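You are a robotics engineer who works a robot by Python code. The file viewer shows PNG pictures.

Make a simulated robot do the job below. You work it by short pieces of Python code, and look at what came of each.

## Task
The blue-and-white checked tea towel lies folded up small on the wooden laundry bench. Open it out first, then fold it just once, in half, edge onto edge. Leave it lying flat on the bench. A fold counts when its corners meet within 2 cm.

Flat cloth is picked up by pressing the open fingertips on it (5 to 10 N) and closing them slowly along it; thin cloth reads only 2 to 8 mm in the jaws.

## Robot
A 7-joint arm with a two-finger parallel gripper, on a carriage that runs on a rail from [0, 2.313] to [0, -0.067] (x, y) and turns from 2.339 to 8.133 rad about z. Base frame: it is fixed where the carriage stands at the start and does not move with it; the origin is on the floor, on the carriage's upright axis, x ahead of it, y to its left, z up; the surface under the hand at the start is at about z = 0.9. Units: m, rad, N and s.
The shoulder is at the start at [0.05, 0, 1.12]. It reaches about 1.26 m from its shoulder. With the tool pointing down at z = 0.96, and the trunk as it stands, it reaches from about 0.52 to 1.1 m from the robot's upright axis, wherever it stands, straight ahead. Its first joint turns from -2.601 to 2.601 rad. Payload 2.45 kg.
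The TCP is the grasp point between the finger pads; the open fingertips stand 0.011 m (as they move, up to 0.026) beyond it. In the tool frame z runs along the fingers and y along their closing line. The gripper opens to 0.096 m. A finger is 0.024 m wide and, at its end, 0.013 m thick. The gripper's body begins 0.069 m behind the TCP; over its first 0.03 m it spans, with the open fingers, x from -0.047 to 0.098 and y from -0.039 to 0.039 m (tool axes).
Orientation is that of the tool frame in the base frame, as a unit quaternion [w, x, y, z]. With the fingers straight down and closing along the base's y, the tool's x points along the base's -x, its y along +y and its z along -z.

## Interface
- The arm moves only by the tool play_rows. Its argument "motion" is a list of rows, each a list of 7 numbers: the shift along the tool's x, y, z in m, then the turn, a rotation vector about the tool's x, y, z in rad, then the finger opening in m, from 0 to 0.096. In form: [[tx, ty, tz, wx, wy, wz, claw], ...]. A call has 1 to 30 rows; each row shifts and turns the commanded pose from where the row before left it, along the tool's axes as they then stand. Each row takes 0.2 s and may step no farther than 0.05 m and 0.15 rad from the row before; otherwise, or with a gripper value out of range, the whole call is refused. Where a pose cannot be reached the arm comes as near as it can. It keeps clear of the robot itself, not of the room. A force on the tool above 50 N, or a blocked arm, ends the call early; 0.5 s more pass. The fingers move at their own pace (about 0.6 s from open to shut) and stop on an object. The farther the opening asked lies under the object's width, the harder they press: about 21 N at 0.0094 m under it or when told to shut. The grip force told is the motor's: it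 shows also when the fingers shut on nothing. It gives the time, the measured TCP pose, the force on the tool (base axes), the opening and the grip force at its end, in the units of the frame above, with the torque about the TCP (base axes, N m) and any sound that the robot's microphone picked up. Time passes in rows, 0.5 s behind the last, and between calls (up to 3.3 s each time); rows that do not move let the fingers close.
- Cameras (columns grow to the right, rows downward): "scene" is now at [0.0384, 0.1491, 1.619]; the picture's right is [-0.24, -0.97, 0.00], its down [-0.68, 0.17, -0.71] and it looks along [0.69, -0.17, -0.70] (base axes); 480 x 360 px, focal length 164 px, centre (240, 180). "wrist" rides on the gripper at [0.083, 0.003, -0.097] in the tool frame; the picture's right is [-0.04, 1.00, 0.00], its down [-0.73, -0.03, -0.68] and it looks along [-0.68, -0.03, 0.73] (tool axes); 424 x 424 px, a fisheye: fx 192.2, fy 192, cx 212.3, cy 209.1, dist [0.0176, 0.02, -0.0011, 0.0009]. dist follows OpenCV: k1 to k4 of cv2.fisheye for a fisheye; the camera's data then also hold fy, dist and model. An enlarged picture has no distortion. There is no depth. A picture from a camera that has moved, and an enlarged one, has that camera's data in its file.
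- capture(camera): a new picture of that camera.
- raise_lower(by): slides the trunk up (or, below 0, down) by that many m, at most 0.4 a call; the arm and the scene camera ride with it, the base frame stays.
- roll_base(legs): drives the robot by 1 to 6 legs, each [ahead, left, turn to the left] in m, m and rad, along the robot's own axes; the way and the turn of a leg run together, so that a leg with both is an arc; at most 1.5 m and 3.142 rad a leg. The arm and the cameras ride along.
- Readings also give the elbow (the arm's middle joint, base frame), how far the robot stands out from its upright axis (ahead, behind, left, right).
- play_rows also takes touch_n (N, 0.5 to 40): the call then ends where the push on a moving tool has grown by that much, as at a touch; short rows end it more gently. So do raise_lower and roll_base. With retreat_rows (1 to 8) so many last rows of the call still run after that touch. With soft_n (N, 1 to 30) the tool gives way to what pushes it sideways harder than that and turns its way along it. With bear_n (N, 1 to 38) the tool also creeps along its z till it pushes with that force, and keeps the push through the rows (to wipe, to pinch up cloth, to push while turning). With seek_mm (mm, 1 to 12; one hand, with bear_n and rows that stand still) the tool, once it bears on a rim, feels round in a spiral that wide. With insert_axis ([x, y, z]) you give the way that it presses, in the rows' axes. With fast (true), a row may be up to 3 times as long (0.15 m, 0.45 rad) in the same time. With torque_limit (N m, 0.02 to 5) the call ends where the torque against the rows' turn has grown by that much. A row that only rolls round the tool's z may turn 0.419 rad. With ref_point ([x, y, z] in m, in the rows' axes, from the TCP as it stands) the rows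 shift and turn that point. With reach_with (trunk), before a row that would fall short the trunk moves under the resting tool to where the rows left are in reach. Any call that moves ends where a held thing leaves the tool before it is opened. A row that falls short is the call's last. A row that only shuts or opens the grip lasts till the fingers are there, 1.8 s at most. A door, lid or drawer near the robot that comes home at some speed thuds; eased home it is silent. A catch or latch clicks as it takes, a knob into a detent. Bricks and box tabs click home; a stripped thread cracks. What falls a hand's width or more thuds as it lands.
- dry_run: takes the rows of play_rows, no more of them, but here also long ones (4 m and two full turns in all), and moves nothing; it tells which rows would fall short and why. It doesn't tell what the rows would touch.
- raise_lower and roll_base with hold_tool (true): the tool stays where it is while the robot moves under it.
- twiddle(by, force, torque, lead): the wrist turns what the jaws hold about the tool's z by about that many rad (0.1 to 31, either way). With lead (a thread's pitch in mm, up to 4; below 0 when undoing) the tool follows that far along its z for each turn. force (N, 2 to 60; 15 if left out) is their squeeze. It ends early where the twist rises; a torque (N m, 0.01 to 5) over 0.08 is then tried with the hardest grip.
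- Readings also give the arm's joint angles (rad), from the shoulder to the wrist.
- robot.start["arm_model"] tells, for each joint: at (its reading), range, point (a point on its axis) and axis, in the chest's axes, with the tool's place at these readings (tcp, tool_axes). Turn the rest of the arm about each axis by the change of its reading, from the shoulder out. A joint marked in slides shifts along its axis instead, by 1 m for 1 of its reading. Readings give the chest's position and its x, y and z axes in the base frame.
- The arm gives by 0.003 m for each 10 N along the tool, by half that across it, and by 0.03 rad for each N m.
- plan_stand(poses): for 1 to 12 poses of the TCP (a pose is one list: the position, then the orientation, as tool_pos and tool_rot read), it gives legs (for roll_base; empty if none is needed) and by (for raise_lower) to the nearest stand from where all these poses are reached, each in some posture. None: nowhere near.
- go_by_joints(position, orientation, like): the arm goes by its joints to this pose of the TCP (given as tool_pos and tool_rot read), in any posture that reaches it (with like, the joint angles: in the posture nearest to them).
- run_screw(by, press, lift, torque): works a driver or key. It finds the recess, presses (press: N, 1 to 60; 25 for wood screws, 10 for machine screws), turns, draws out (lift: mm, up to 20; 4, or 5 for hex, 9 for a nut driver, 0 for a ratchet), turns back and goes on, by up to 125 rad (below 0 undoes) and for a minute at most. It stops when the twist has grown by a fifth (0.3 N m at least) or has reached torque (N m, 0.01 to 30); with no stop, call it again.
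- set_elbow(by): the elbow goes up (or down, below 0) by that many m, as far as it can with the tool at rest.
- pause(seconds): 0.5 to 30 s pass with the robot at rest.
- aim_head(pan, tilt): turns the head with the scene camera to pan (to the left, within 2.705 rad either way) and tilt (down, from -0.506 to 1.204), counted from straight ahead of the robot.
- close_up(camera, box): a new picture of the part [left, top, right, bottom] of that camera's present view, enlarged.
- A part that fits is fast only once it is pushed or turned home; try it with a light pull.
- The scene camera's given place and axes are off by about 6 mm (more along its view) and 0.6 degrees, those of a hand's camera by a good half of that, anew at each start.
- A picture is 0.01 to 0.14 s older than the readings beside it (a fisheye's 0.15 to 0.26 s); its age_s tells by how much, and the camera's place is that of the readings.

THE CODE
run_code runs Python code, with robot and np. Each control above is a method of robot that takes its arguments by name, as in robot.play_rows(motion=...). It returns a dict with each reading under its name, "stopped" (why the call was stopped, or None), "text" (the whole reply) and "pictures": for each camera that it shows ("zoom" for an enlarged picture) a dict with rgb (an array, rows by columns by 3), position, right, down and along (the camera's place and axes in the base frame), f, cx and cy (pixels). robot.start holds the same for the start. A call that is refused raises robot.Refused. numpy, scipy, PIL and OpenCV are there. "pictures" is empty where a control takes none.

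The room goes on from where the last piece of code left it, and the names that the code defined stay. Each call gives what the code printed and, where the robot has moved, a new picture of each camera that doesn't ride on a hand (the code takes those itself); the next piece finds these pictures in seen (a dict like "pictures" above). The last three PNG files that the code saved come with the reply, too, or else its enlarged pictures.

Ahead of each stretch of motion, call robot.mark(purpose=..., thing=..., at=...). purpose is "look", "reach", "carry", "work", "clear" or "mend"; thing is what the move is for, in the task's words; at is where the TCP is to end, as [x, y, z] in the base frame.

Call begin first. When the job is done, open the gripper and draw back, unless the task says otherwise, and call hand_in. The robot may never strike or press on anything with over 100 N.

Request:
begin()

```text
The code runs in /workdir/runs/start0.
time: 0.0
tool_pos: [0.6691, -0.3629, 1.1173]
tool_rot: [0.001, 0.0, 1.0, 0.0]
force: [-0.6, -0.3, -0.7]
ft_torque: [-0.03, 0.0, -0.03]
finger_gap: 0.096
grip_force: 0.0
joint angles: [0.531, 1.861, 0.152, 0.136, 0.0, -1.861, -0.531]
elbow: [0.587, -0.3158, 1.3047]
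trunk travel left (down, up): [-0.625, 0.085]
robot x, y, heading: [-0.001, -0.0009, 0.002]
stands out: [0.72, 0.267, 2.523, 0.432]
chest position: [-0.0001, 0.0001, 1.1202]
chest axes: [[1.0, 0.0, 0.0], [0.0, 1.0, 0.0], [0.0, 0.0, 1.0]]
head pan, tilt: [-0.244, 0.775]
at 0 s; pictures: scene
```

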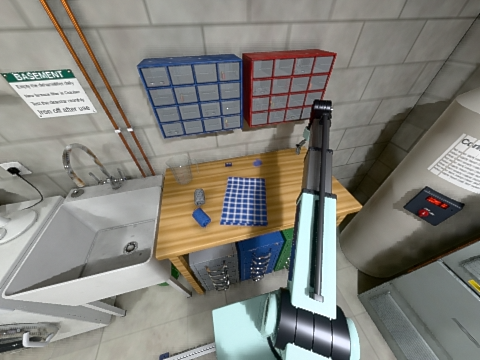

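```python
print(robot.start.keys())
for k,v in robot.start.items():
    if k not in('pictures','text'): print(k,v)
p=robot.start['pictures']['scene']
print({k:v for k,v in p.items() if k!='rgb'})
z=robot.close_up(camera='scene',box=[200,160,290,240])
z2=robot.close_up(camera='scene',box=[150,125,370,275])
w=robot.capture(camera='wrist')
print({k:v for k,v in w['pictures']['wrist'].items() if k!='rgb'})
from PIL import Image
Image.fromarray(z['pictures']['zoom']['rgb']).save('z1.png')
Image.fromarray(z2['pictures']['zoom']['rgb']).save('z2.png')
Image.fromarray(w['pictures']['wrist']['rgb']).save('w.png')
print({k:v for k,v in z['pictures']['zoom'].items() if k!='rgb'},z['pictures']['zoom']['rgb'].shape)
```

```text
dict_keys(['stopped', 'text', 'time', 'tool_pos', 'tool_rot', 'force', 'ft_torque', 'finger_gap', 'grip_force', 'joint angles', 'elbow', 'trunk travel left (down, up)', 'robot x, y, heading', 'stands out', 'chest position', 'chest axes', 'head pan, tilt', 'pictures', 'arm_model'])
stopped None
time 0.0
tool_pos [0.6691, -0.3629, 1.1173]
tool_rot [0.001, 0.0, 1.0, 0.0]
force [-0.6, -0.3, -0.7]
ft_torque [-0.03, 0.0, -0.03]
finger_gap 0.096
grip_force 0.0
joint angles [0.531, 1.861, 0.152, 0.136, 0.0, -1.861, -0.531]
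elbow [0.587, -0.3158, 1.3047]
trunk travel left (down, up) [-0.625, 0.085]
robot x, y, heading [-0.001, -0.0009, 0.002]
stands out [0.72, 0.267, 2.523, 0.432]
chest position [-0.0001, 0.0001, 1.1202]
chest axes [[1.0, 0.0, 0.0], [0.0, 1.0, 0.0], [0.0, 0.0, 1.0]]
head pan, tilt [-0.244, 0.775]
arm_model {'at': [0.53041, 1.85982, 0.15149, 0.13701, -0.00017, -1.85982, -0.53023], 'range': [[-2.56563, 2.56563], [0.66323, 2.40855], [0.0, 0.29671], [0.0, 0.29671], [-2.86234, 2.86234], [-2.00713, 2.00713], [-3.00197, 3.00197]], 'point': [[0.05, 0.0, -0.13], [0.05, 0.0, 0.0], [0.4564, -0.2383, 0.1401], [0.5862, -0.3144, 0.1848], [0.5862, -0.3144, 0.1848], [0.6689, -0.3629, 0.2133], [0.6689, -0.3629, 0.1483]], 'axis': [[0.0, 0.0, -1.0], [-0.5058, -0.8626, 0.0], [0.8269, -0.4848, 0.285], [0.8269, -0.4848, 0.285], [0.8269, -0.4848, 0.285], [-0.5058, -0.8626, 0.0001], [-0.0001, -0.0001, -1.0]], 'slides': [False, False, True, True, False, False, False], 'tcp': [0.6689, -0.3629, -0.0033], 'tool_axes': [[-1.0, 0.0001, 0.0001], [0.0001, 1.0, -0.0001], [-0.0001, -0.0001, -1.0]]}
{'position': array([0.0384, 0.1491, 1.619 ]), 'right': array([-0.2425, -0.9701,  0.    ]), 'down': array([-0.6793,  0.1698, -0.7139]), 'along': array([ 0.6926, -0.1732, -0.7002]), 'f': 163.7, 'cx': 240.0, 'cy': 180.0, 'age_s': 0.03}
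{'position': array([ 0.5865, -0.3592,  1.2134]), 'right': array([4.120e-02, 9.992e-01, 7.000e-04]), 'down': array([ 0.7334, -0.0307,  0.6791]), 'along': array([ 0.6786, -0.0275, -0.734 ]), 'f': 192.2, 'cx': 212.3, 'cy': 209.1, 'fy': 192.0, 'dist': array([ 0.0176,  0.02  , -0.0011,  0.0009]), 'model': 'fisheye', 'age_s': 0.177}
{'position': array([0.0384, 0.1491, 1.619 ]), 'right': array([-0.2425, -0.9701,  0.    ]), 'down': array([-0.6793,  0.1698, -0.7139]), 'along': array([ 0.6926, -0.1732, -0.7002]), 'f': 736.5, 'cx': 217.5, 'cy': 90.0, 'age_s': 0.03} (360, 480, 3)
at 0 s; pictures: z1.png, z2.png, w.png
```

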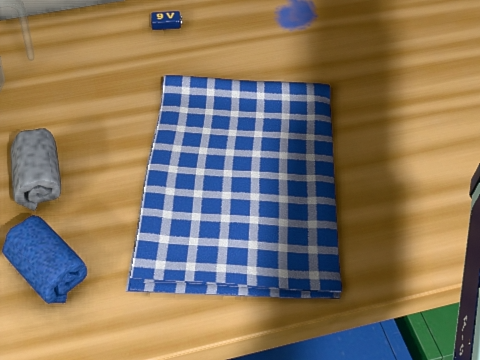

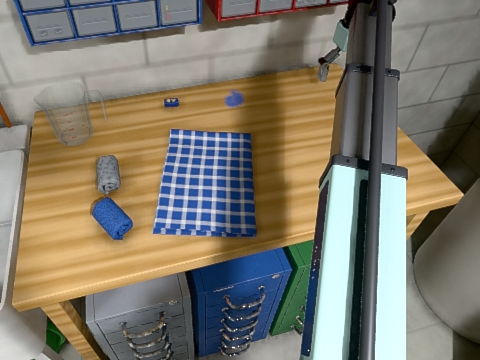

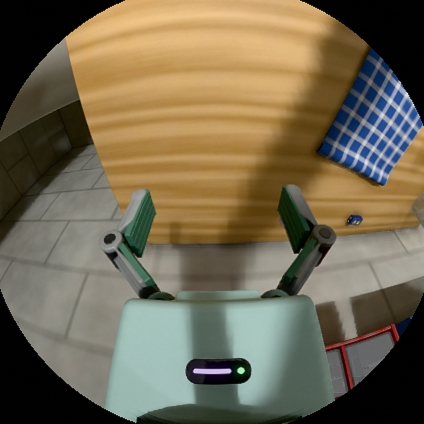

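```python
import cv2
from PIL import Image
def ray(p,u,v):
    if p.get('model')=='fisheye':
        K=np.array([[p['f'],0,p['cx']],[0,p['fy'],p['cy']],[0,0,1]])
        x=(u-p['cx'])/p['f'];y=(v-p['cy'])/p['fy'];td=np.hypot(x,y);t=td;k=p['dist']
        for i in range(20): t=td/(1+k[0]*t**2+k[1]*t**4+k[2]*t**6+k[3]*t**8)
        s=np.sin(t)/max(td,1e-9)
        d=x*s*p['right']+y*s*p['down']+np.cos(t)*p['along']
    else:
        d=(u-p['cx'])/p['f']*p['right']+(v-p['cy'])/p['f']*p['down']+p['along']
    return d/np.linalg.norm(d)
def gp(p,u,v,z=0.9):
    d=ray(p,u,v);return p['position']+d*(z-p['position'][2])/d[2]
def proj(p,P):
    P=np.asarray(P,float);d=P-p['position'];x=d@p['right'];y=d@p['down'];zz=d@p['along']
    if p.get('model')=='fisheye':
        r=np.hypot(x,y);t=np.arctan2(r,zz);k=p['dist'];td=t*(1+k[0]*t**2+k[1]*t**4+k[2]*t**6+k[3]*t**8)
        return np.stack([p['cx']+p['f']*td*x/np.maximum(r,1e-9),p['cy']+p['fy']*td*y/np.maximum(r,1e-9)],-1)
    return np.stack([p['cx']+p['f']*x/zz,p['cy']+p['f']*y/zz],-1)
def ortho(p,x0,x1,y0,y1,z=0.9,s=1000):
    xs=np.arange(x1,x0,-1/s);ys=np.arange(y1,y0,-1/s)
    X,Y=np.meshgrid(xs,ys,indexing='ij');P=np.stack([X,Y,np.full_like(X,z)],-1)
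    uv=proj(p,P).astype(np.float32)
    return cv2.remap(np.ascontiguousarray(p['rgb']),uv[...,0],uv[...,1],cv2.INTER_CUBIC)
def grid(im,x1,y1,s=1000,step=0.1):
    im=im.copy();H,W=im.shape[:2]
    for x in np.arange(np.floor(x1/step)*step,x1-H/s,-step):
        r=int(round((x1-x)*s));cv2.line(im,(0,r),(W,r),(255,0,0),1);cv2.putText(im,'%.2f'%x,(2,r-2),0,0.4,(255,255,0),1)
    for y in np.arange(np.floor(y1/step)*step,y1-W/s,-step):
        c=int(round((y1-y)*s));cv2.line(im,(c,0),(c,H),(255,0,0),1);cv2.putText(im,'%.2f'%y,(c+2,12),0,0.4,(255,255,0),1)
    return im
def save(a,n): Image.fromarray(a).save(n)
pz=z['pictures']['zoom'];pz2=z2['pictures']['zoom'];pw=w['pictures']['wrist']
for uv in [(163,75),(330,84),(342,298),(127,291)]: print(uv,gp(pz,*uv))
for uv in [(36,112),(13,309),(465,196),(340,66),(171,102),(234,99),(108,175),(112,218),(75,135)]: print(uv,gp(pz2,*uv))
for uv in [(318,152),(385,185),(369,48),(354,219)]: print(uv,gp(pw,*uv))
save(grid(ortho(pz2,0.3,1.1,-0.8,0.6,s=700),1.1,0.6,s=700),'o.png')
a=robot.close_up(camera='scene',box=[216,205,246,232])['pictures']['zoom']
b=robot.close_up(camera='scene',box=[245,205,275,232])['pictures']['zoom']
c=robot.close_up(camera='scene',box=[220,170,250,197])['pictures']['zoom']
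d=robot.close_up(camera='scene',box=[245,170,275,197])['pictures']['zoom']
save(np.vstack([np.hstack([c['rgb'],d['rgb']]),np.hstack([a['rgb'],b['rgb']])]),'z1.png')
e=robot.close_up(camera='wrist',box=[300,40,424,200])['pictures']['zoom']
save(e['rgb'],'w.png')
```

```text
(163, 75) [0.79800212 0.0391285  0.9       ]
(330, 84) [ 0.72292795 -0.18510761  0.9       ]
(342, 298) [ 0.40495806 -0.08150019  0.9       ]
(127, 291) [0.46979142 0.14295052 0.9       ]
(36, 112) [0.9743068  0.42607458 0.9       ]
(13, 309) [0.37463935 0.42912953 0.9       ]
(465, 196) [ 0.38662254 -0.61833132  0.9       ]
(340, 66) [ 0.9752934  -0.61786314  0.9       ]
(171, 102) [0.92120903 0.01182522 0.9       ]
(234, 99) [ 0.88705256 -0.18788181  0.9       ]
(108, 175) [0.66660621 0.22799736 0.9       ]
(112, 218) [0.53366942 0.22811975 0.9       ]
(75, 135) [0.8401895 0.3098595 0.9      ]
(318, 152) [ 0.7347058  -0.16105338  0.9       ]
(385, 185) [0.80997035 0.07906307 0.9       ]
(369, 48) [ 0.52677095 -0.09915557  0.9       ]
(354, 219) [0.93152927 0.03052224 0.9       ]
at 0 s; pictures: o.png, z1.png, w.png
```

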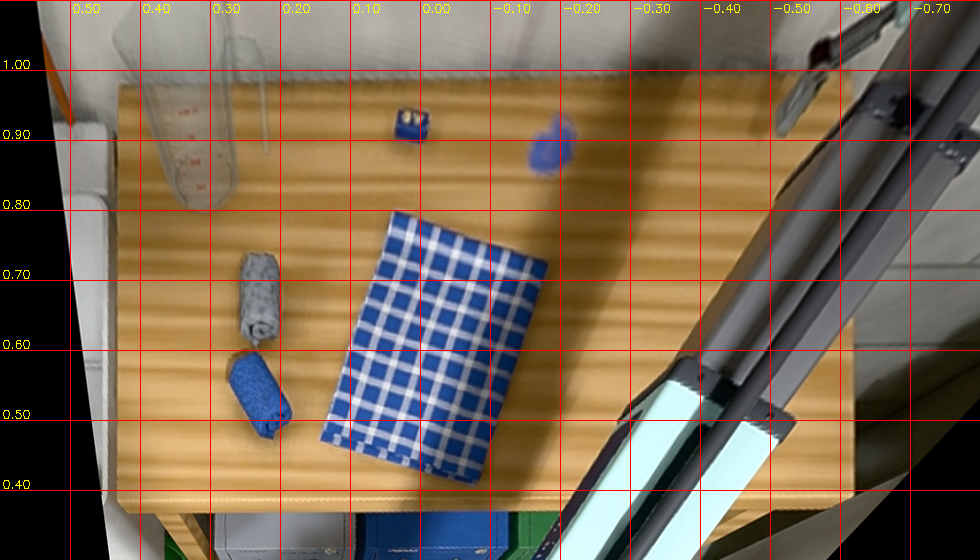

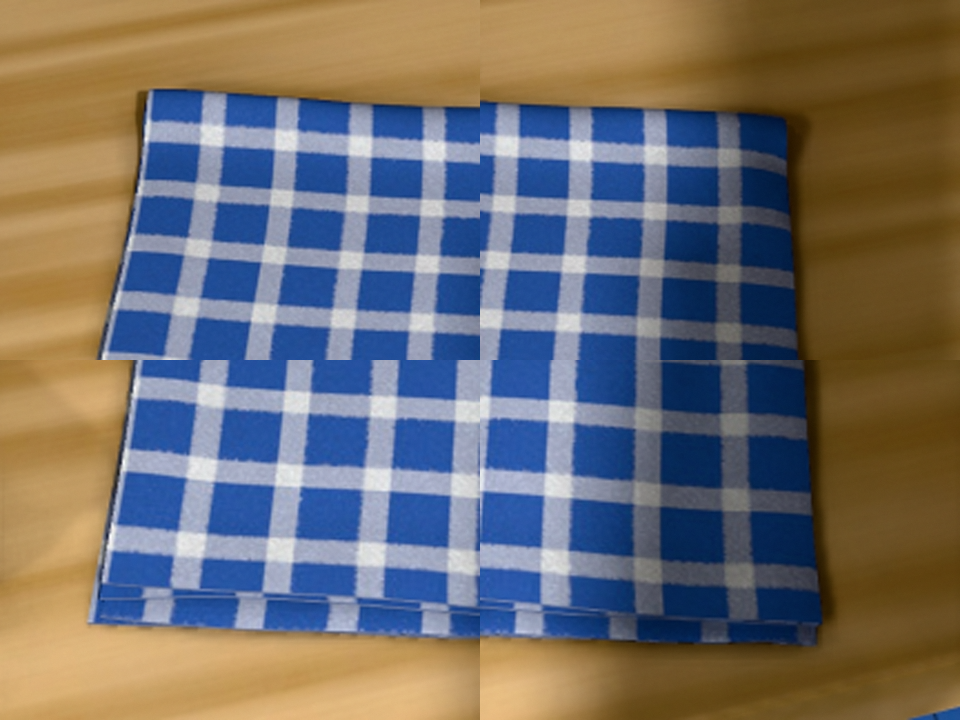

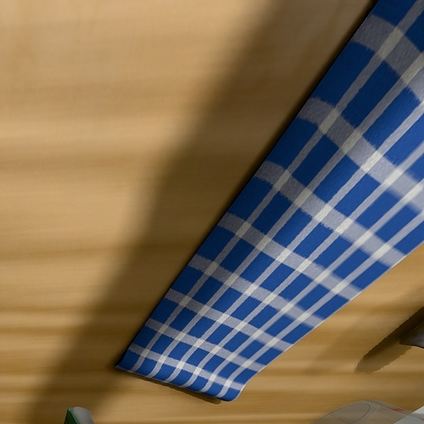

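```python
def tri(obs):
    A=np.zeros((3,3));b=np.zeros(3)
    for p,u,v in obs:
        d=ray(p,u,v);M=np.eye(3)-np.outer(d,d);A+=M;b+=M@p['position']
    X=np.linalg.solve(A,b)
    return X,[np.linalg.norm(np.cross(X-p['position'],ray(p,u,v))) for p,u,v in obs]
print(tri([(pz,330,84),(e,116,367)]))
print(tri([(pz,163,75),(e,234,401)]))
print(tri([(pz2,171,102),(pw,354,219)]))
def zoom(cam,box): return robot.close_up(camera=cam,box=[float(x) for x in box])['pictures']['zoom']
def avgzoom(cam,box,n=4):
    ps=[zoom(cam,box) for i in range(n)];p=dict(ps[0]);p['rgb']=np.mean([q['rgb'] for q in ps],0).astype(np.uint8);return p
a=avgzoom('scene',[214,195,274,240]);
save(cv2.resize(a['rgb'][120:300,30:450],None,fx=3.5,fy=3.5,interpolation=cv2.INTER_CUBIC),'z1.png')
b=avgzoom('scene',[214,170,274,215]);
save(cv2.resize(b['rgb'][30:300,30:450],None,fx=3,fy=3,interpolation=cv2.INTER_CUBIC),'z2.png')
e2=avgzoom('wrist',[305,125,395,200]);
save(cv2.resize(e2['rgb'],None,fx=2.5,fy=2.5,interpolation=cv2.INTER_CUBIC),'w.png')
```

```text
(array([ 0.71998618, -0.17721397,  0.91577635]), [np.float64(0.009310618620963478), np.float64(0.009310618620963433)])
(array([0.78796117, 0.04256984, 0.9203473 ]), [np.float64(0.007965277511712268), np.float64(0.007965277511712405)])
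(array([0.91422958, 0.01350087, 0.9105855 ]), [np.float64(0.0038063180264495413), np.float64(0.0038063180264498566)])
at 0 s; pictures: z1.png, z2.png, w.png
```

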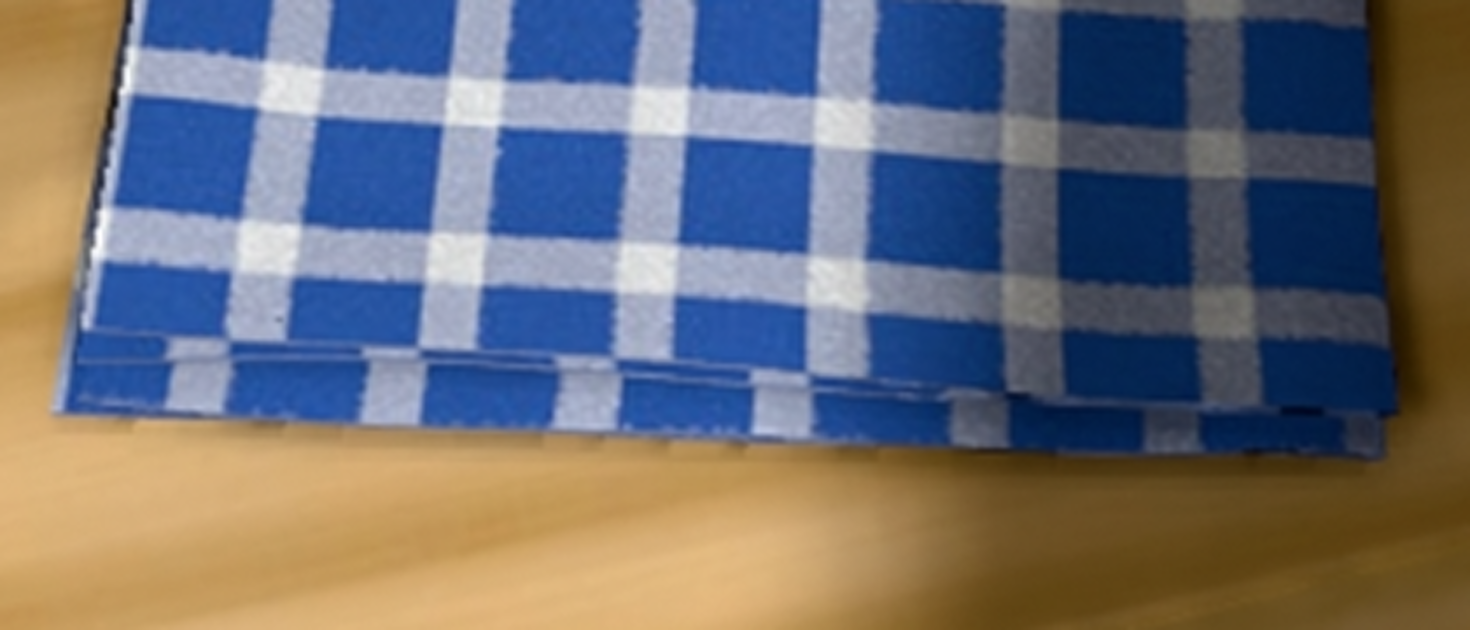

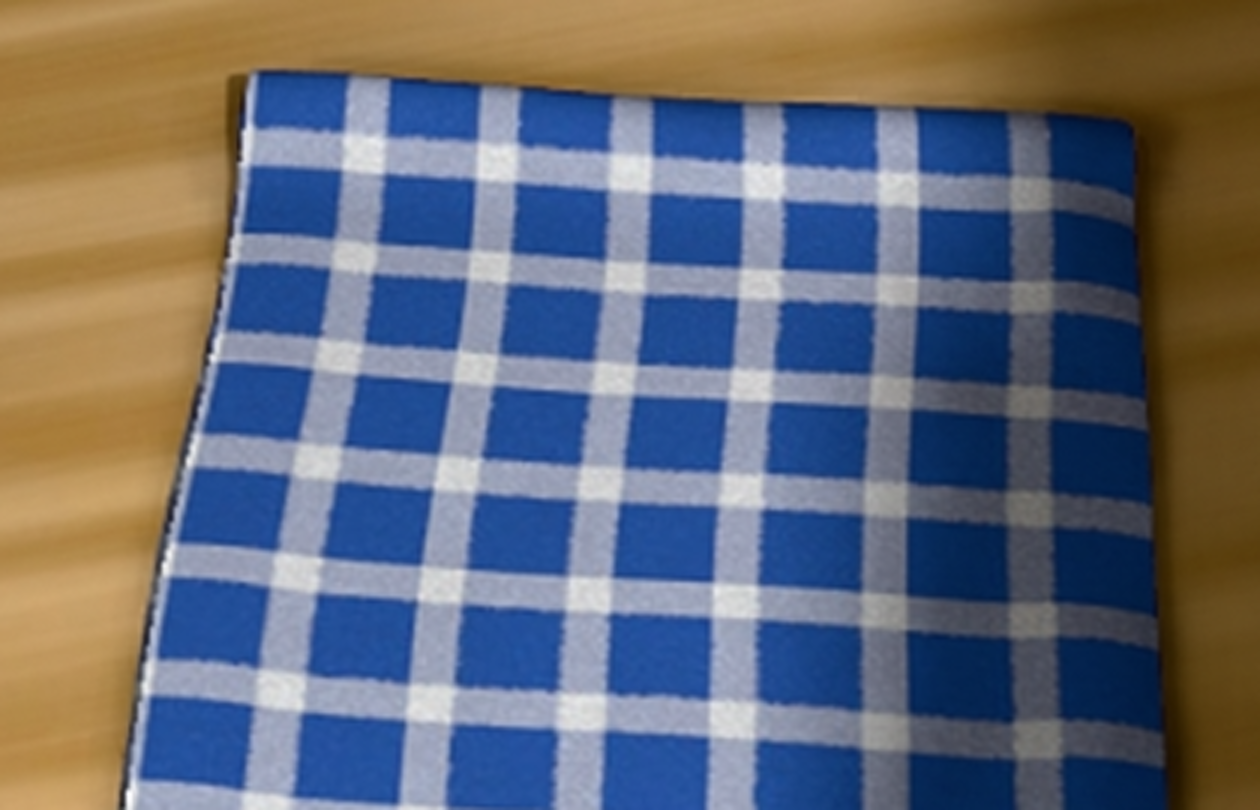

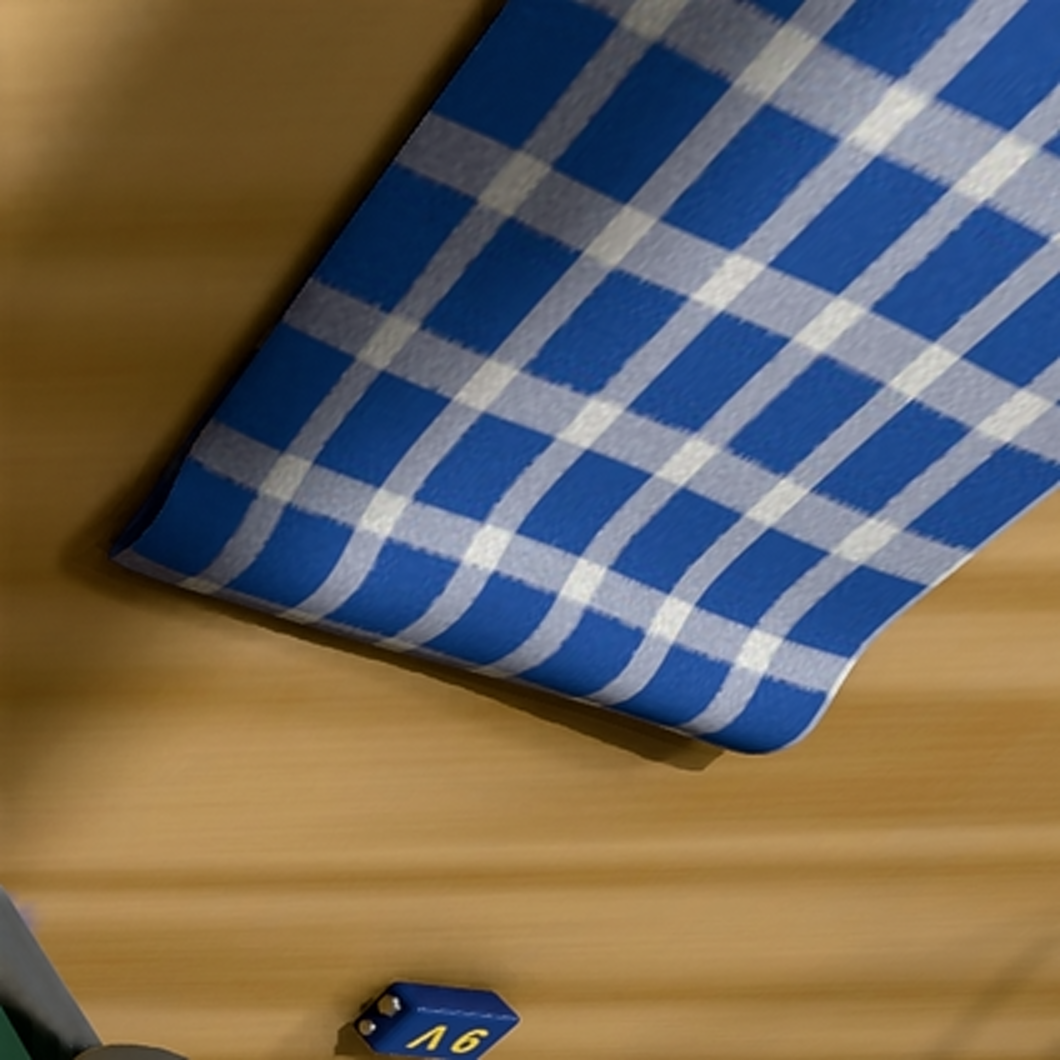

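```python
e3=avgzoom('wrist',[320,30,410,130]);
save(cv2.resize(e3['rgb'],None,fx=2,fy=2,interpolation=cv2.INTER_CUBIC),'w.png')
s=zoom('scene',[120,30,360,210]);save(cv2.resize(s['rgb'],None,fx=2.5,fy=2.5,interpolation=cv2.INTER_CUBIC),'z1.png')
s2=zoom('scene',[225,145,285,190]);save(cv2.resize(s2['rgb'],None,fx=2,fy=2,interpolation=cv2.INTER_CUBIC),'z2.png')
```

```text
at 0 s; pictures: w.png, z1.png, z2.png
```

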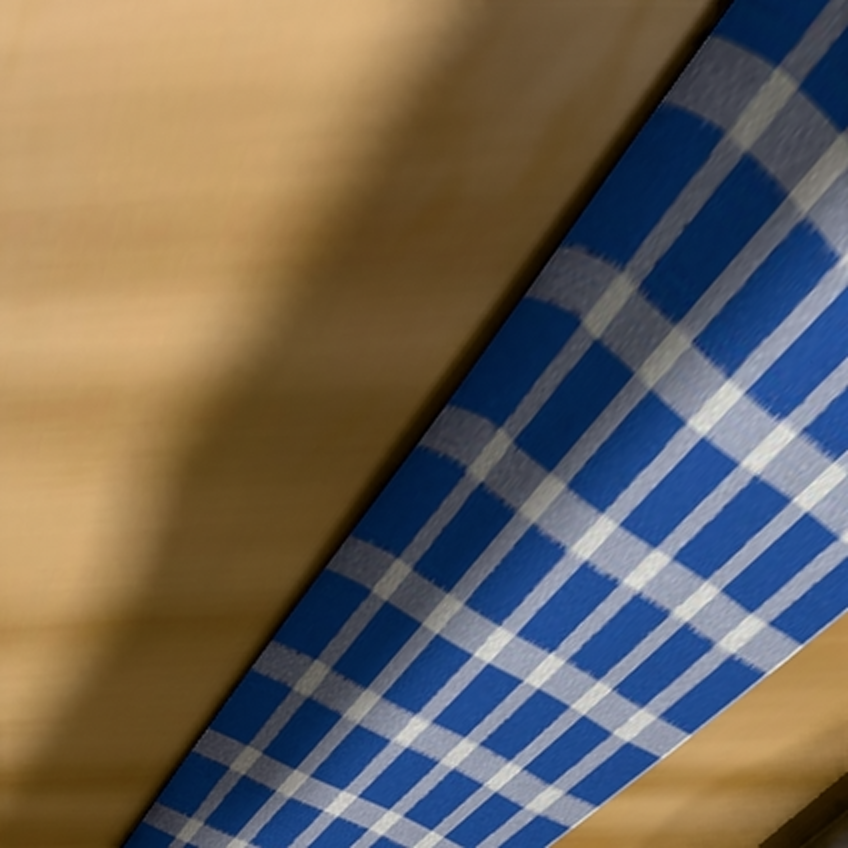

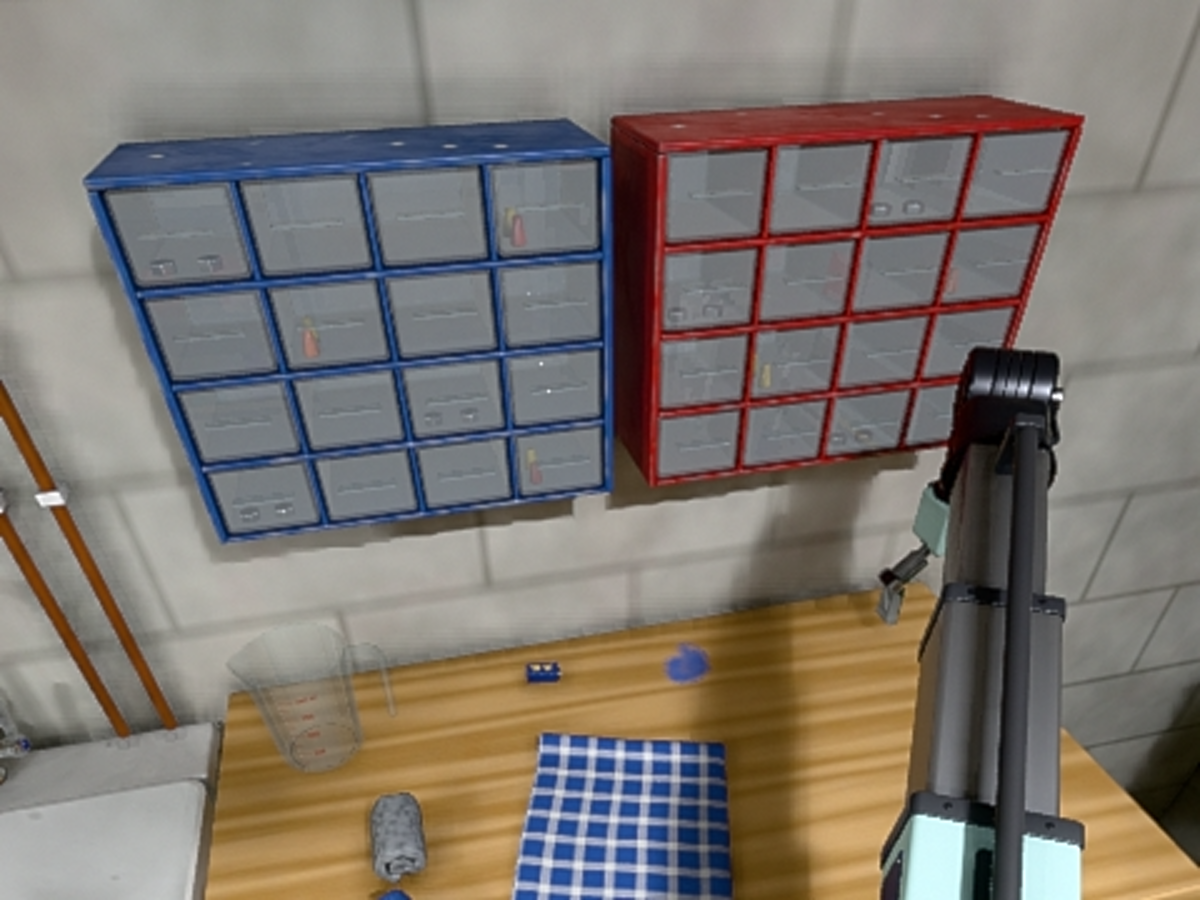

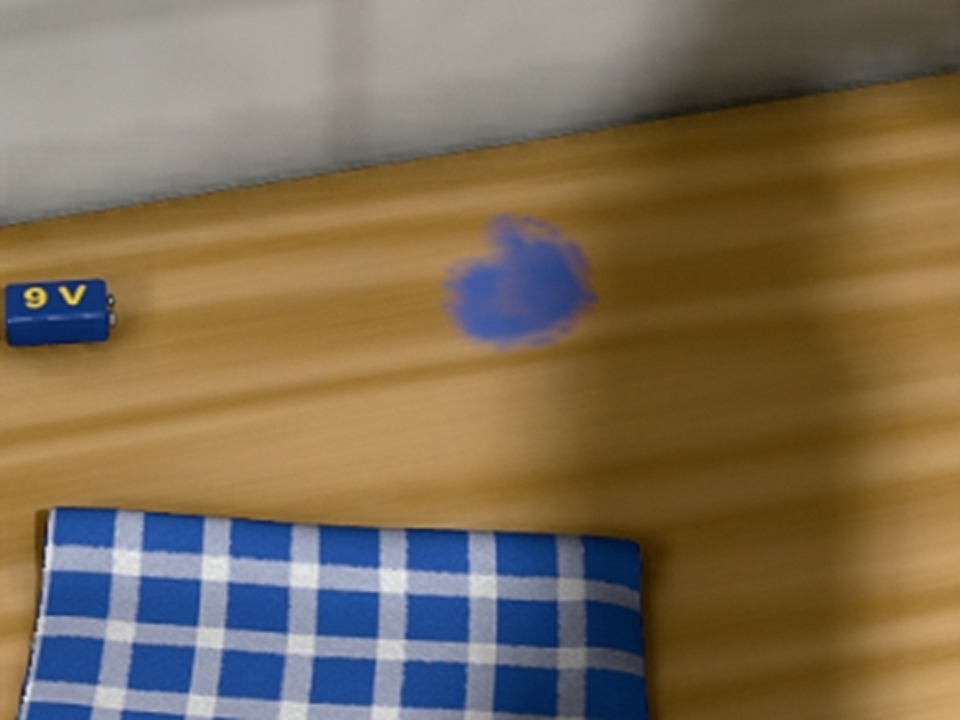

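```python
def onx(p,u,v,x):
    d=ray(p,u,v);return p['position']+d*(x-p['position'][0])/d[0]
def onz(p,u,v,z): return gp(p,u,v,z)
for uv in [(612,118),(615,435),(990,97),(120,145),(567,120)]: print('back',uv,onx(s,uv[0]/2.5,uv[1]/2.5,0.985))
zt=onx(s,612/2.5,118/2.5,0.985)[2];zb=onx(s,615/2.5,435/2.5,0.985)[2]
print(onz(s,660/2.5,143/2.5,zt),onz(s,652/2.5,485/2.5,zb),onz(s,1084/2.5,116/2.5,zt))
zt2=onx(s,567/2.5,120/2.5,0.985)[2]
print(onz(s,610/2.5,148/2.5,zt2),onz(s,85/2.5,181/2.5,zt2))
e4=zoom('wrist',[290,270,424,404]);save(cv2.resize(e4['rgb'],None,fx=2,fy=2),'w.png')
print(tri([(s,652/2.5,485/2.5),(pw,397,327)]))
from scipy.spatial.transform import Rotation as Rot
def q2R(q): return Rot.from_quat([q[1],q[2],q[3],q[0]])
def R2q(R): x=R.as_quat();return [float(x[3]),float(x[0]),float(x[1]),float(x[2])]
R0=Rot.from_matrix(np.diag([-1.,1,-1]))
def Ryaw(deg): return Rot.from_euler('z',deg,degrees=True)*R0
for P in [(0.6,-0.02,0.92),(0.41,-0.22,0.92),(0.51,0.13,0.92),(0.51,-0.55,0.92),(0.86,-0.55,0.92),(0.40,0.12,0.92)]:
    r=robot.plan_stand(poses=[list(P)+R2q(Ryaw(0))]);print(P,r['text'])
```

```text
back (612, 118) [ 0.985      -0.09936317  1.50295026]
back (615, 435) [ 0.985      -0.10642435  1.19500068]
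back (990, 97) [ 0.985      -0.50311031  1.50863876]
back (120, 145) [0.985      0.34047812 1.49698316]
back (567, 120) [ 0.985      -0.05546228  1.50270808]
[ 0.84018709 -0.10277829  1.50295026] [ 0.84951164 -0.11293425  1.19500068] [ 0.88715059 -0.54425317  1.50295026]
[ 0.82891844 -0.05692278  1.50270808] [0.79038252 0.33132888 1.50270808]
(array([ 0.83012364, -0.10692416,  1.20642778]), [np.float64(0.0012158274916854639), np.float64(0.0012158274916851564)])
(0.6, -0.02, 0.92) legs: []
by: 0.0
(0.41, -0.22, 0.92) legs: [[0.0, 0.075, 0.0]]
by: -0.1
(0.51, 0.13, 0.92) legs: []
by: 0.0
(0.51, -0.55, 0.92) legs: []
by: 0.0
(0.86, -0.55, 0.92) legs: [[0.0, -0.0645, 0.0]]
by: 0.0
(0.4, 0.12, 0.92) legs: [[0.0, 0.45, 0.0]]
by: 0.0
at 0 s; pictures: scene, w.png
```

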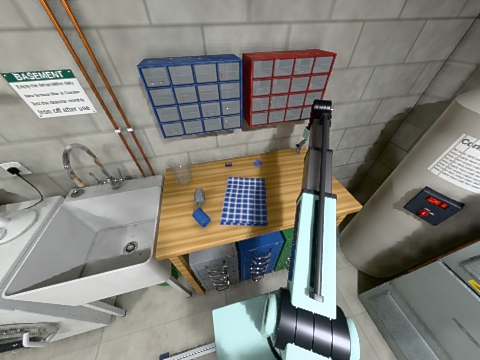

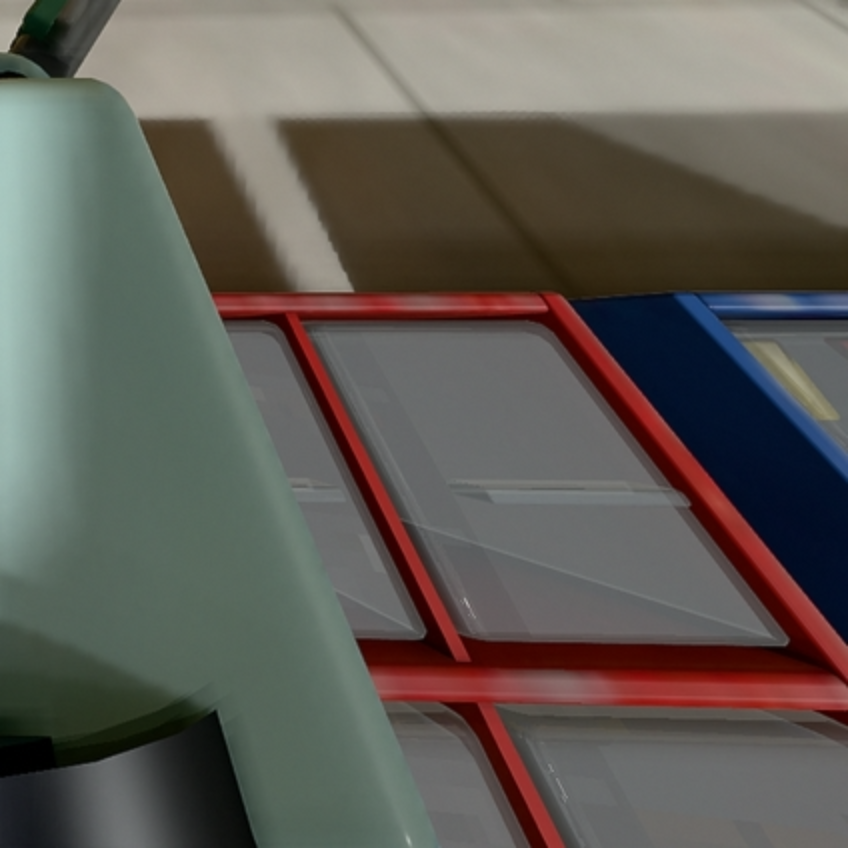

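```python
from scipy.spatial.transform import Slerp
from scipy.interpolate import CubicSpline, PchipInterpolator
ST=dict(robot.start)
def upd(r):
    global ST
    for k in r:
        if k!='pictures': ST[k]=r[k]
    return r
def cur(): return np.array(ST['tool_pos'],float),q2R(ST['tool_rot'])
def show(r):
    print({k:r.get(k) for k in ('stopped','time','tool_pos','tool_rot','force','ft_torque','finger_gap','grip_force','joint angles')})
def rows_from(poses,start=None):
    p,R=start if start is not None else cur();rows=[]
    for P,Q,g in poses:
        t=R.inv().apply(np.asarray(P)-p);w=(R.inv()*Q).as_rotvec()
        rows.append([float(x) for x in (*t,*w,g)]);p,R=np.asarray(P,float),Q
    return rows
def ease(t,a=0.25):
    t=np.asarray(t,float);v=1/(1-a)
    return np.where(t<a,v*t*t/(2*a),np.where(t>1-a,1-v*(1-t)**2/(2*a),v*(t-a/2)))
def path(way,vmax=0.04,wmax=0.13,n=None,start=None,g0=None,a=0.25):
    """smooth path through waypoints (pos,Rot,gap)"""
    p,R=start if start is not None else cur()
    g0=ST['finger_gap'] if g0 is None else g0
    Ps=np.array([p]+[w[0] for w in way],float);Rs=Rot.concatenate([R]+[w[1] for w in way]);Gs=np.array([g0]+[w[2] for w in way])
    seg=[max(np.linalg.norm(Ps[i+1]-Ps[i])/vmax,(Rs[i].inv()*Rs[i+1]).magnitude()/wmax,1e-3) for i in range(len(way))]
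    s=np.r_[0,np.cumsum(seg)];L=s[-1]
    f=PchipInterpolator(s,Ps) if len(way)>1 else (lambda x:Ps[0]+np.outer(x/L,Ps[1]-Ps[0]))
    sl=Slerp(s,Rs);N=n or max(2,int(np.ceil(L/(1-a))))
    while True:
        x=np.clip(ease(np.arange(1,N+1)/N,a)*L,0,L)
        poses=list(zip(f(x),[sl(v) for v in x],np.clip(np.interp(x,s,Gs),0,0.096)))
        rows=rows_from(poses,(p,R));A=np.array(rows)
        if np.linalg.norm(A[:,:3],axis=1).max()<0.0495 and np.linalg.norm(A[:,3:6],axis=1).max()<0.149: return rows
        N+=1
def play(rows,**kw):
    for i in range(0,len(rows),30):
        r=upd(robot.play_rows(motion=rows[i:i+30],**kw))
        if r['stopped']: break
    show(r);return r
def cap(cam): return robot.capture(camera=cam)['pictures'][cam]
C0=np.array([0.592,-0.018])
rows=path([((0.60,-0.06,1.0),Ryaw(-95),0.096),((*C0,0.95),Ryaw(-107.5),0.096)],vmax=0.045,wmax=0.145)
print(len(rows),robot.dry_run(motion=rows)['text'])
robot.mark(purpose='reach',thing='tea towel',at=[0.592,-0.018,0.92])
r=play(rows);print(r['text'])
w1=cap('wrist');save(cv2.resize(w1['rgb'],None,fx=2,fy=2),'w.png')
s1=zoom('scene',[190,150,310,240]);save(cv2.resize(s1['rgb'],None,fx=2,fy=2),'z1.png')
```

```text
18 every row is in reach
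{'stopped': None, 'time': 4.1, 'tool_pos': [0.5929, -0.0163, 0.9489], 'tool_rot': [0.001, 0.806, 0.592, -0.003], 'force': [0.7, 0.4, -0.3], 'ft_torque': [0.02, 0.03, 0.0], 'finger_gap': 0.096, 'grip_force': 0.0, 'joint angles': [0.03, 1.655, 0.049, 0.037, -0.005, -1.658, 1.845]}
time: 4.1
tool_pos: [0.5929, -0.0163, 0.9489]
tool_rot: [0.001, 0.806, 0.592, -0.003]
force: [0.7, 0.4, -0.3]
ft_torque: [0.02, 0.03, 0.0]
finger_gap: 0.096
grip_force: 0.0
joint angles: [0.03, 1.655, 0.049, 0.037, -0.005, -1.658, 1.845]
elbow: [0.4902, -0.0129, 1.1566]
joints allow a turn about the tool's z of: [1.047, -4.712]
trunk travel left (down, up): [-0.625, 0.085]
robot x, y, heading: [-0.001, -0.0009, 0.002]
stands out: [0.66, 0.267, 2.523, 0.277]
chest position: [-0.0001, 0.0001, 1.1202]
chest axes: [[1.0, 0.0, 0.0], [0.0, 1.0, 0.0], [0.0, 0.0, 1.0]]
head pan, tilt: [-0.244, 0.775]
at 4 s; pictures: scene, w.png, z1.png
```

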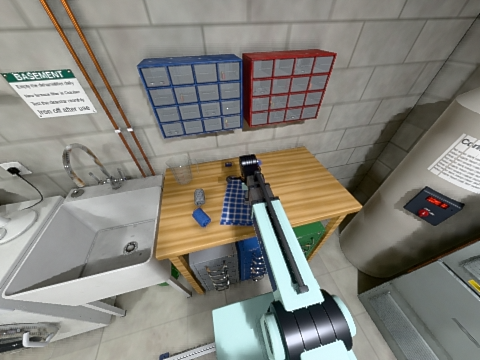

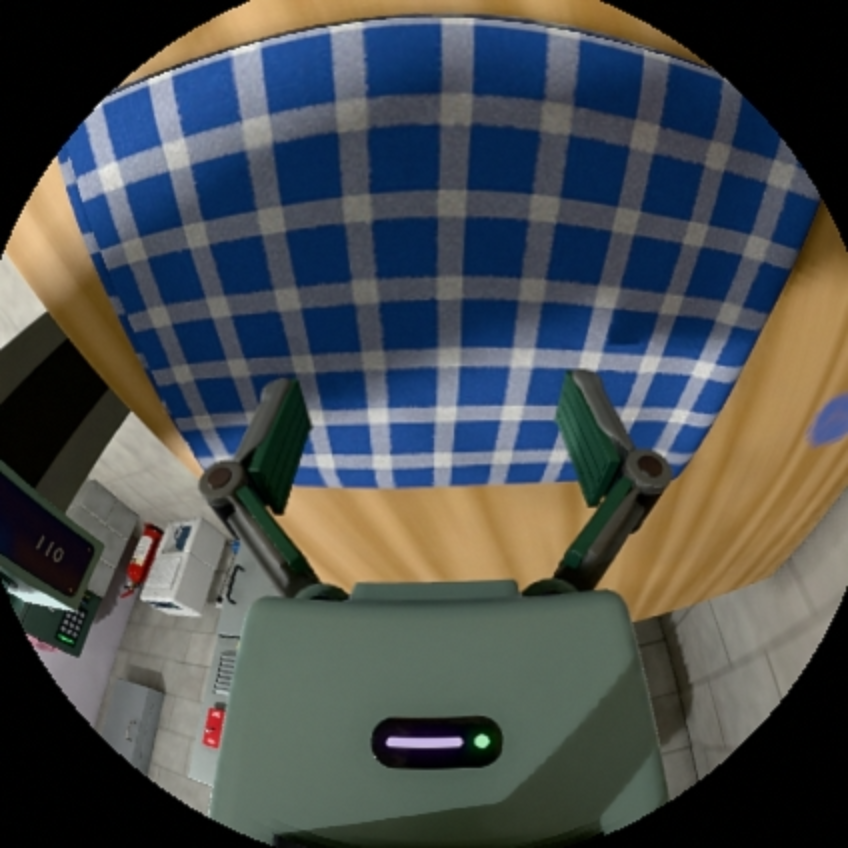

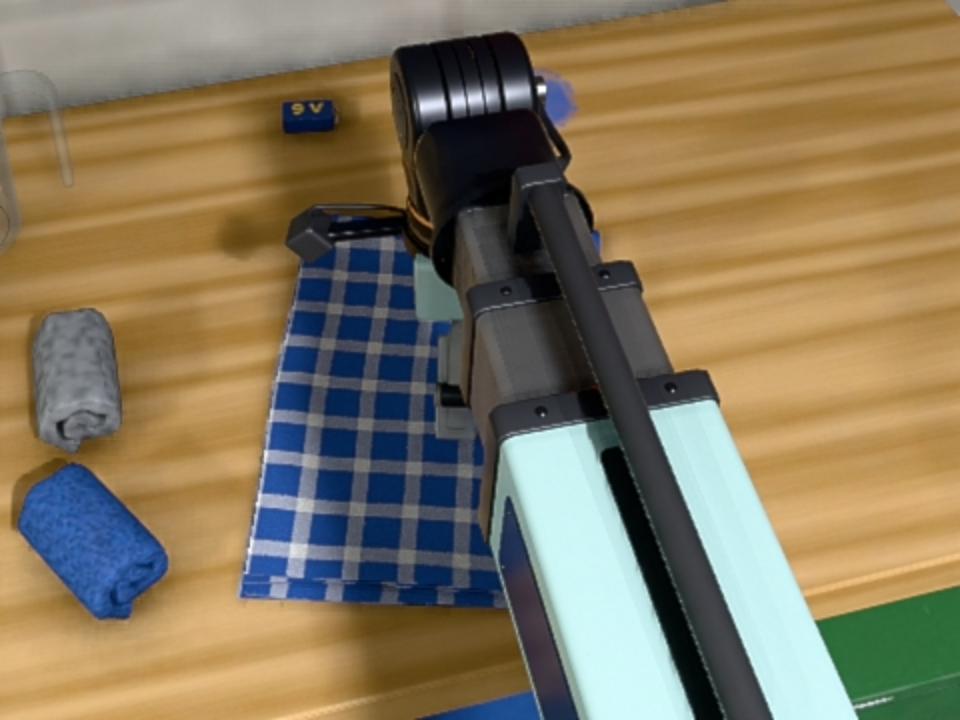

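```python
save(grid(ortho(w1,0.35,0.9,-0.3,0.25,z=0.91,s=1500),0.9,0.25,s=1500),'o0.png')
r=play([[0,0,0.005,0,0,0,0.096]]*8,touch_n=3)
r=play([[0,0,0,0,0,0,0.096]]*4,bear_n=5)
w2=cap('wrist');s2=zoom('scene',[190,150,310,240])
p0,Rr=cur();print(p0)
C0=p0[:2].copy();C1=np.array([0.51,-0.405])
def slide_pose(t,z):
    y=C0[1]+(C1[1]-C0[1])*t
    k=np.clip((t-0.45)/0.55,0,1);k=k*k*(3-2*k)
    x=C0[0]+(C1[0]-C0[0])*k
    return (np.array([x,y,z]),Ryaw(-107.5+107.5*min(1,t/0.95)),0.096)
robot.mark(purpose='work',thing='tea towel',at=[0.51,-0.405,0.92])
ts=[0.005,0.015,0.03,0.045,0.06,0.075,0.09,0.1]
r=play(rows_from([slide_pose(t,p0[2]) for t in ts]),bear_n=5)
w3=cap('wrist');s3=zoom('scene',[190,150,310,240])
save(np.hstack([cv2.resize(q['rgb'],None,fx=1.8,fy=1.8) for q in (w2,w3)]),'w.png')
save(np.hstack([cv2.resize(q['rgb'],None,fx=1.6,fy=1.6) for q in (s2,s3)]),'z1.png')
```

```text
{'stopped': "stopped in row 8: the force on the tool changed by as much as was asked; the commanded pose now lies on the row's line, as far along as the tool got", 'time': 6.5, 'tool_pos': [0.5912, -0.0172, 0.9137], 'tool_rot': [0.001, 0.806, 0.592, -0.003], 'force': [0.4, 0.8, 2.3], 'ft_torque': [0.05, 0.0, -0.02], 'finger_gap': 0.096, 'grip_force': 0.3, 'joint angles': [0.031, 1.592, 0.047, 0.035, -0.003, -1.593, 1.845]}
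{'stopped': None, 'time': 7.4, 'tool_pos': [0.5911, -0.0172, 0.9134], 'tool_rot': [0.001, 0.806, 0.592, -0.003], 'force': [-0.1, -0.8, 5.9], 'ft_torque': [0.0, -0.01, -0.01], 'finger_gap': 0.096, 'grip_force': 0.5, 'joint angles': [0.03, 1.59, 0.047, 0.035, -0.003, -1.592, 1.845]}
[ 0.5911 -0.0172  0.9134]
{'stopped': None, 'time': 9.5, 'tool_pos': [0.5919, -0.0548, 0.9134], 'tool_rot': [-0.002, 0.745, 0.667, 0.003], 'force': [-0.8, 1.6, 6.3], 'ft_torque': [0.01, 0.0, -0.01], 'finger_gap': 0.096, 'grip_force': 0.8, 'joint angles': [0.105, 1.59, 0.049, 0.037, 0.009, -1.59, 1.58]}
at 10 s; pictures: scene, o0.png, w.png, z1.png
```

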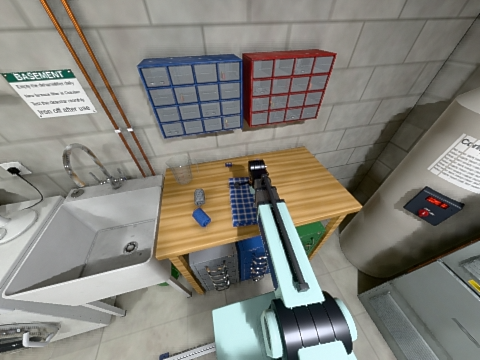

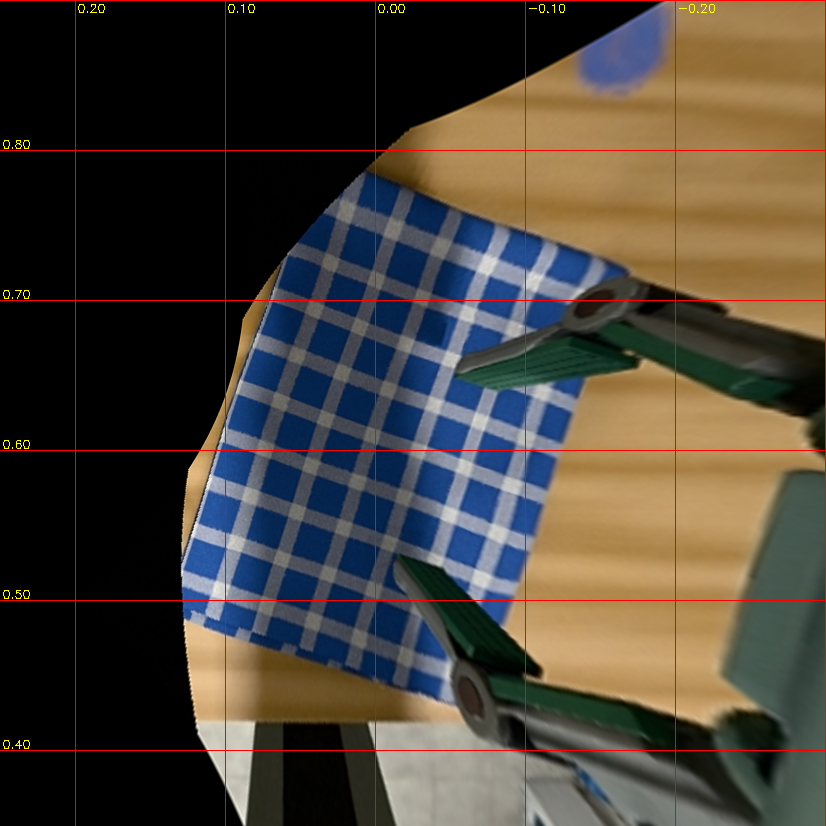

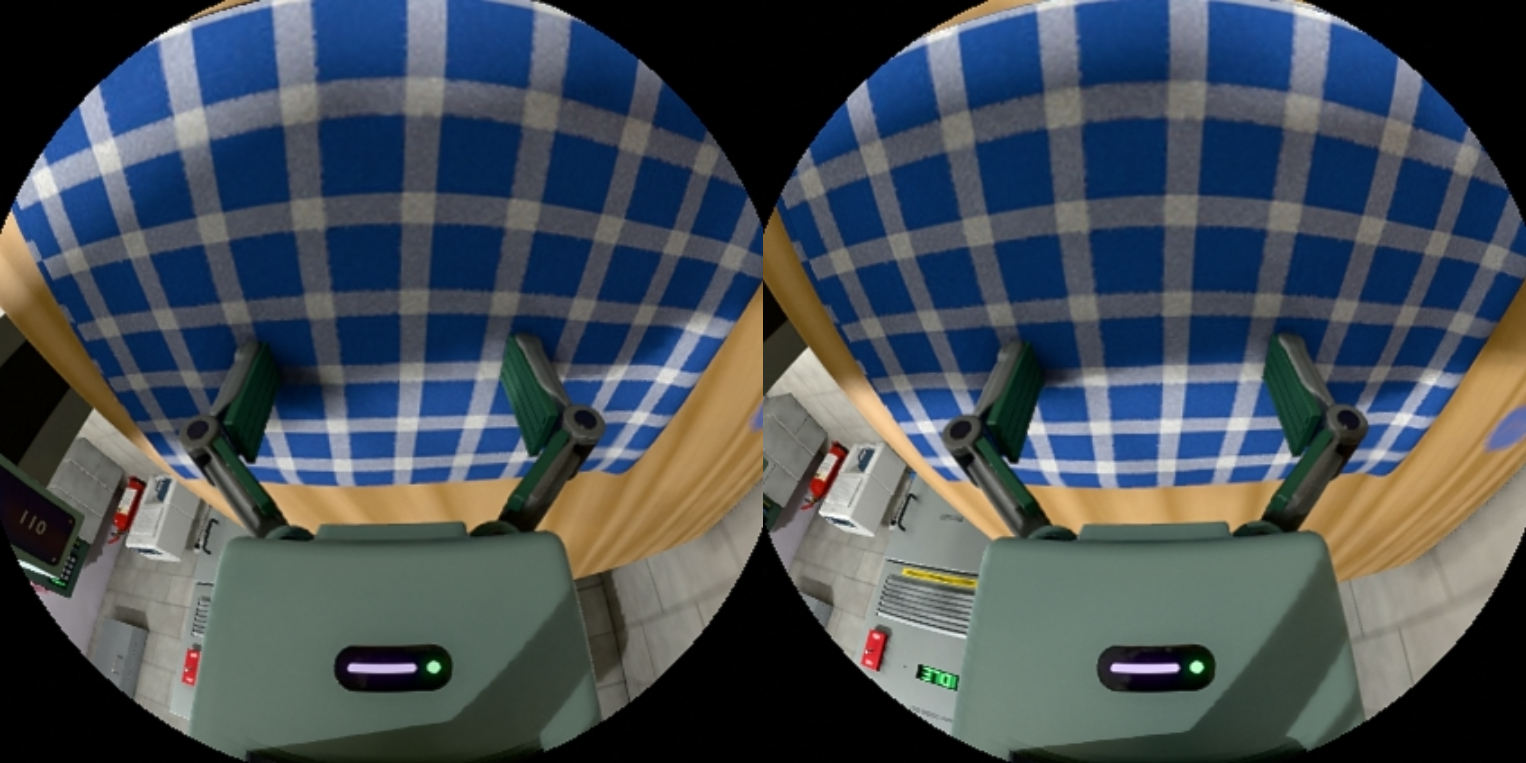

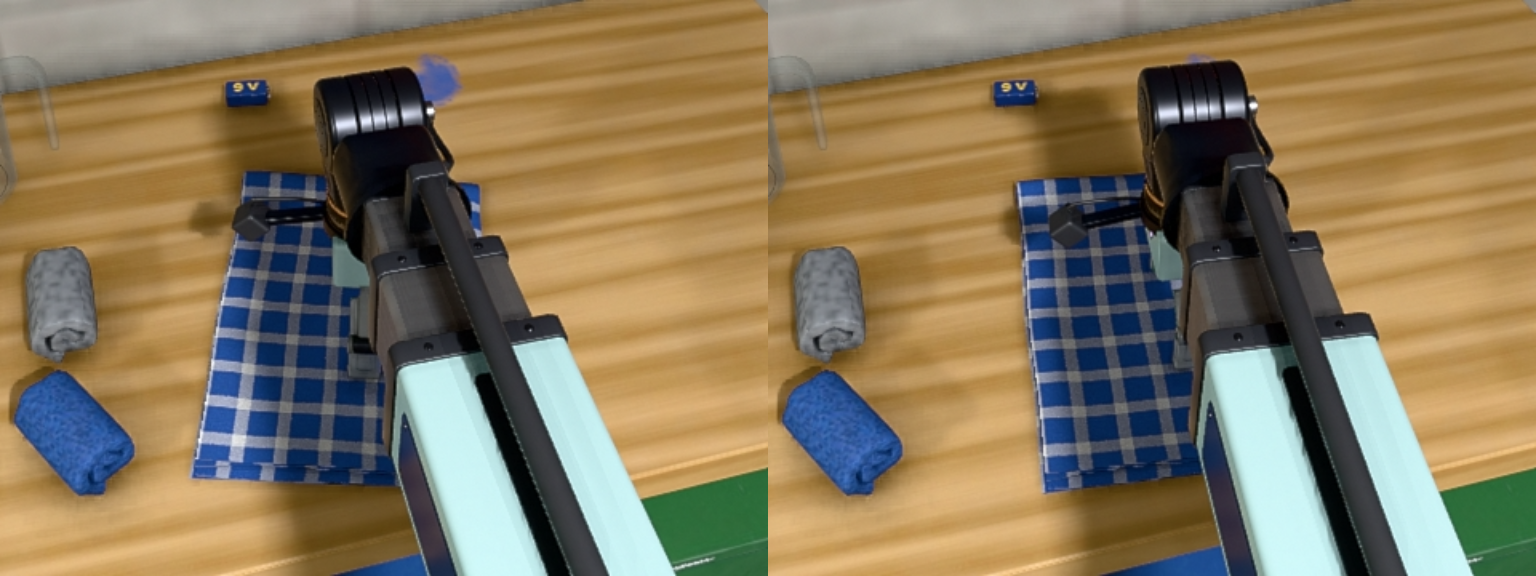

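```python
A=grid(ortho(w3,0.33,0.9,-0.3,0.2,z=0.905,s=1400),0.9,0.2,s=1400)
B=grid(ortho(pw,0.33,1.05,-0.75,0.2,z=0.90,s=1000),1.05,0.2,s=1000)
save(A,'o0.png');save(B,'o1.png')
sf=zoom('scene',[150,125,370,275])
save(grid(ortho(sf,0.33,1.05,-0.75,0.5,z=0.9,s=1000),1.05,0.5,s=1000),'o2.png')
ps=robot.start['pictures']['scene']
for uv in [(341,245),(360,270),(400,278)]: print(gp(ps,*uv,z=0))
```

```text
[ 0.48814343 -1.01011558  0.        ]
[ 2.47856585e-01 -1.02285916e+00 -2.22044605e-16]
[ 1.08631565e-01 -1.31503431e+00  2.22044605e-16]
at 10 s; pictures: o0.png, o1.png, o2.png
```

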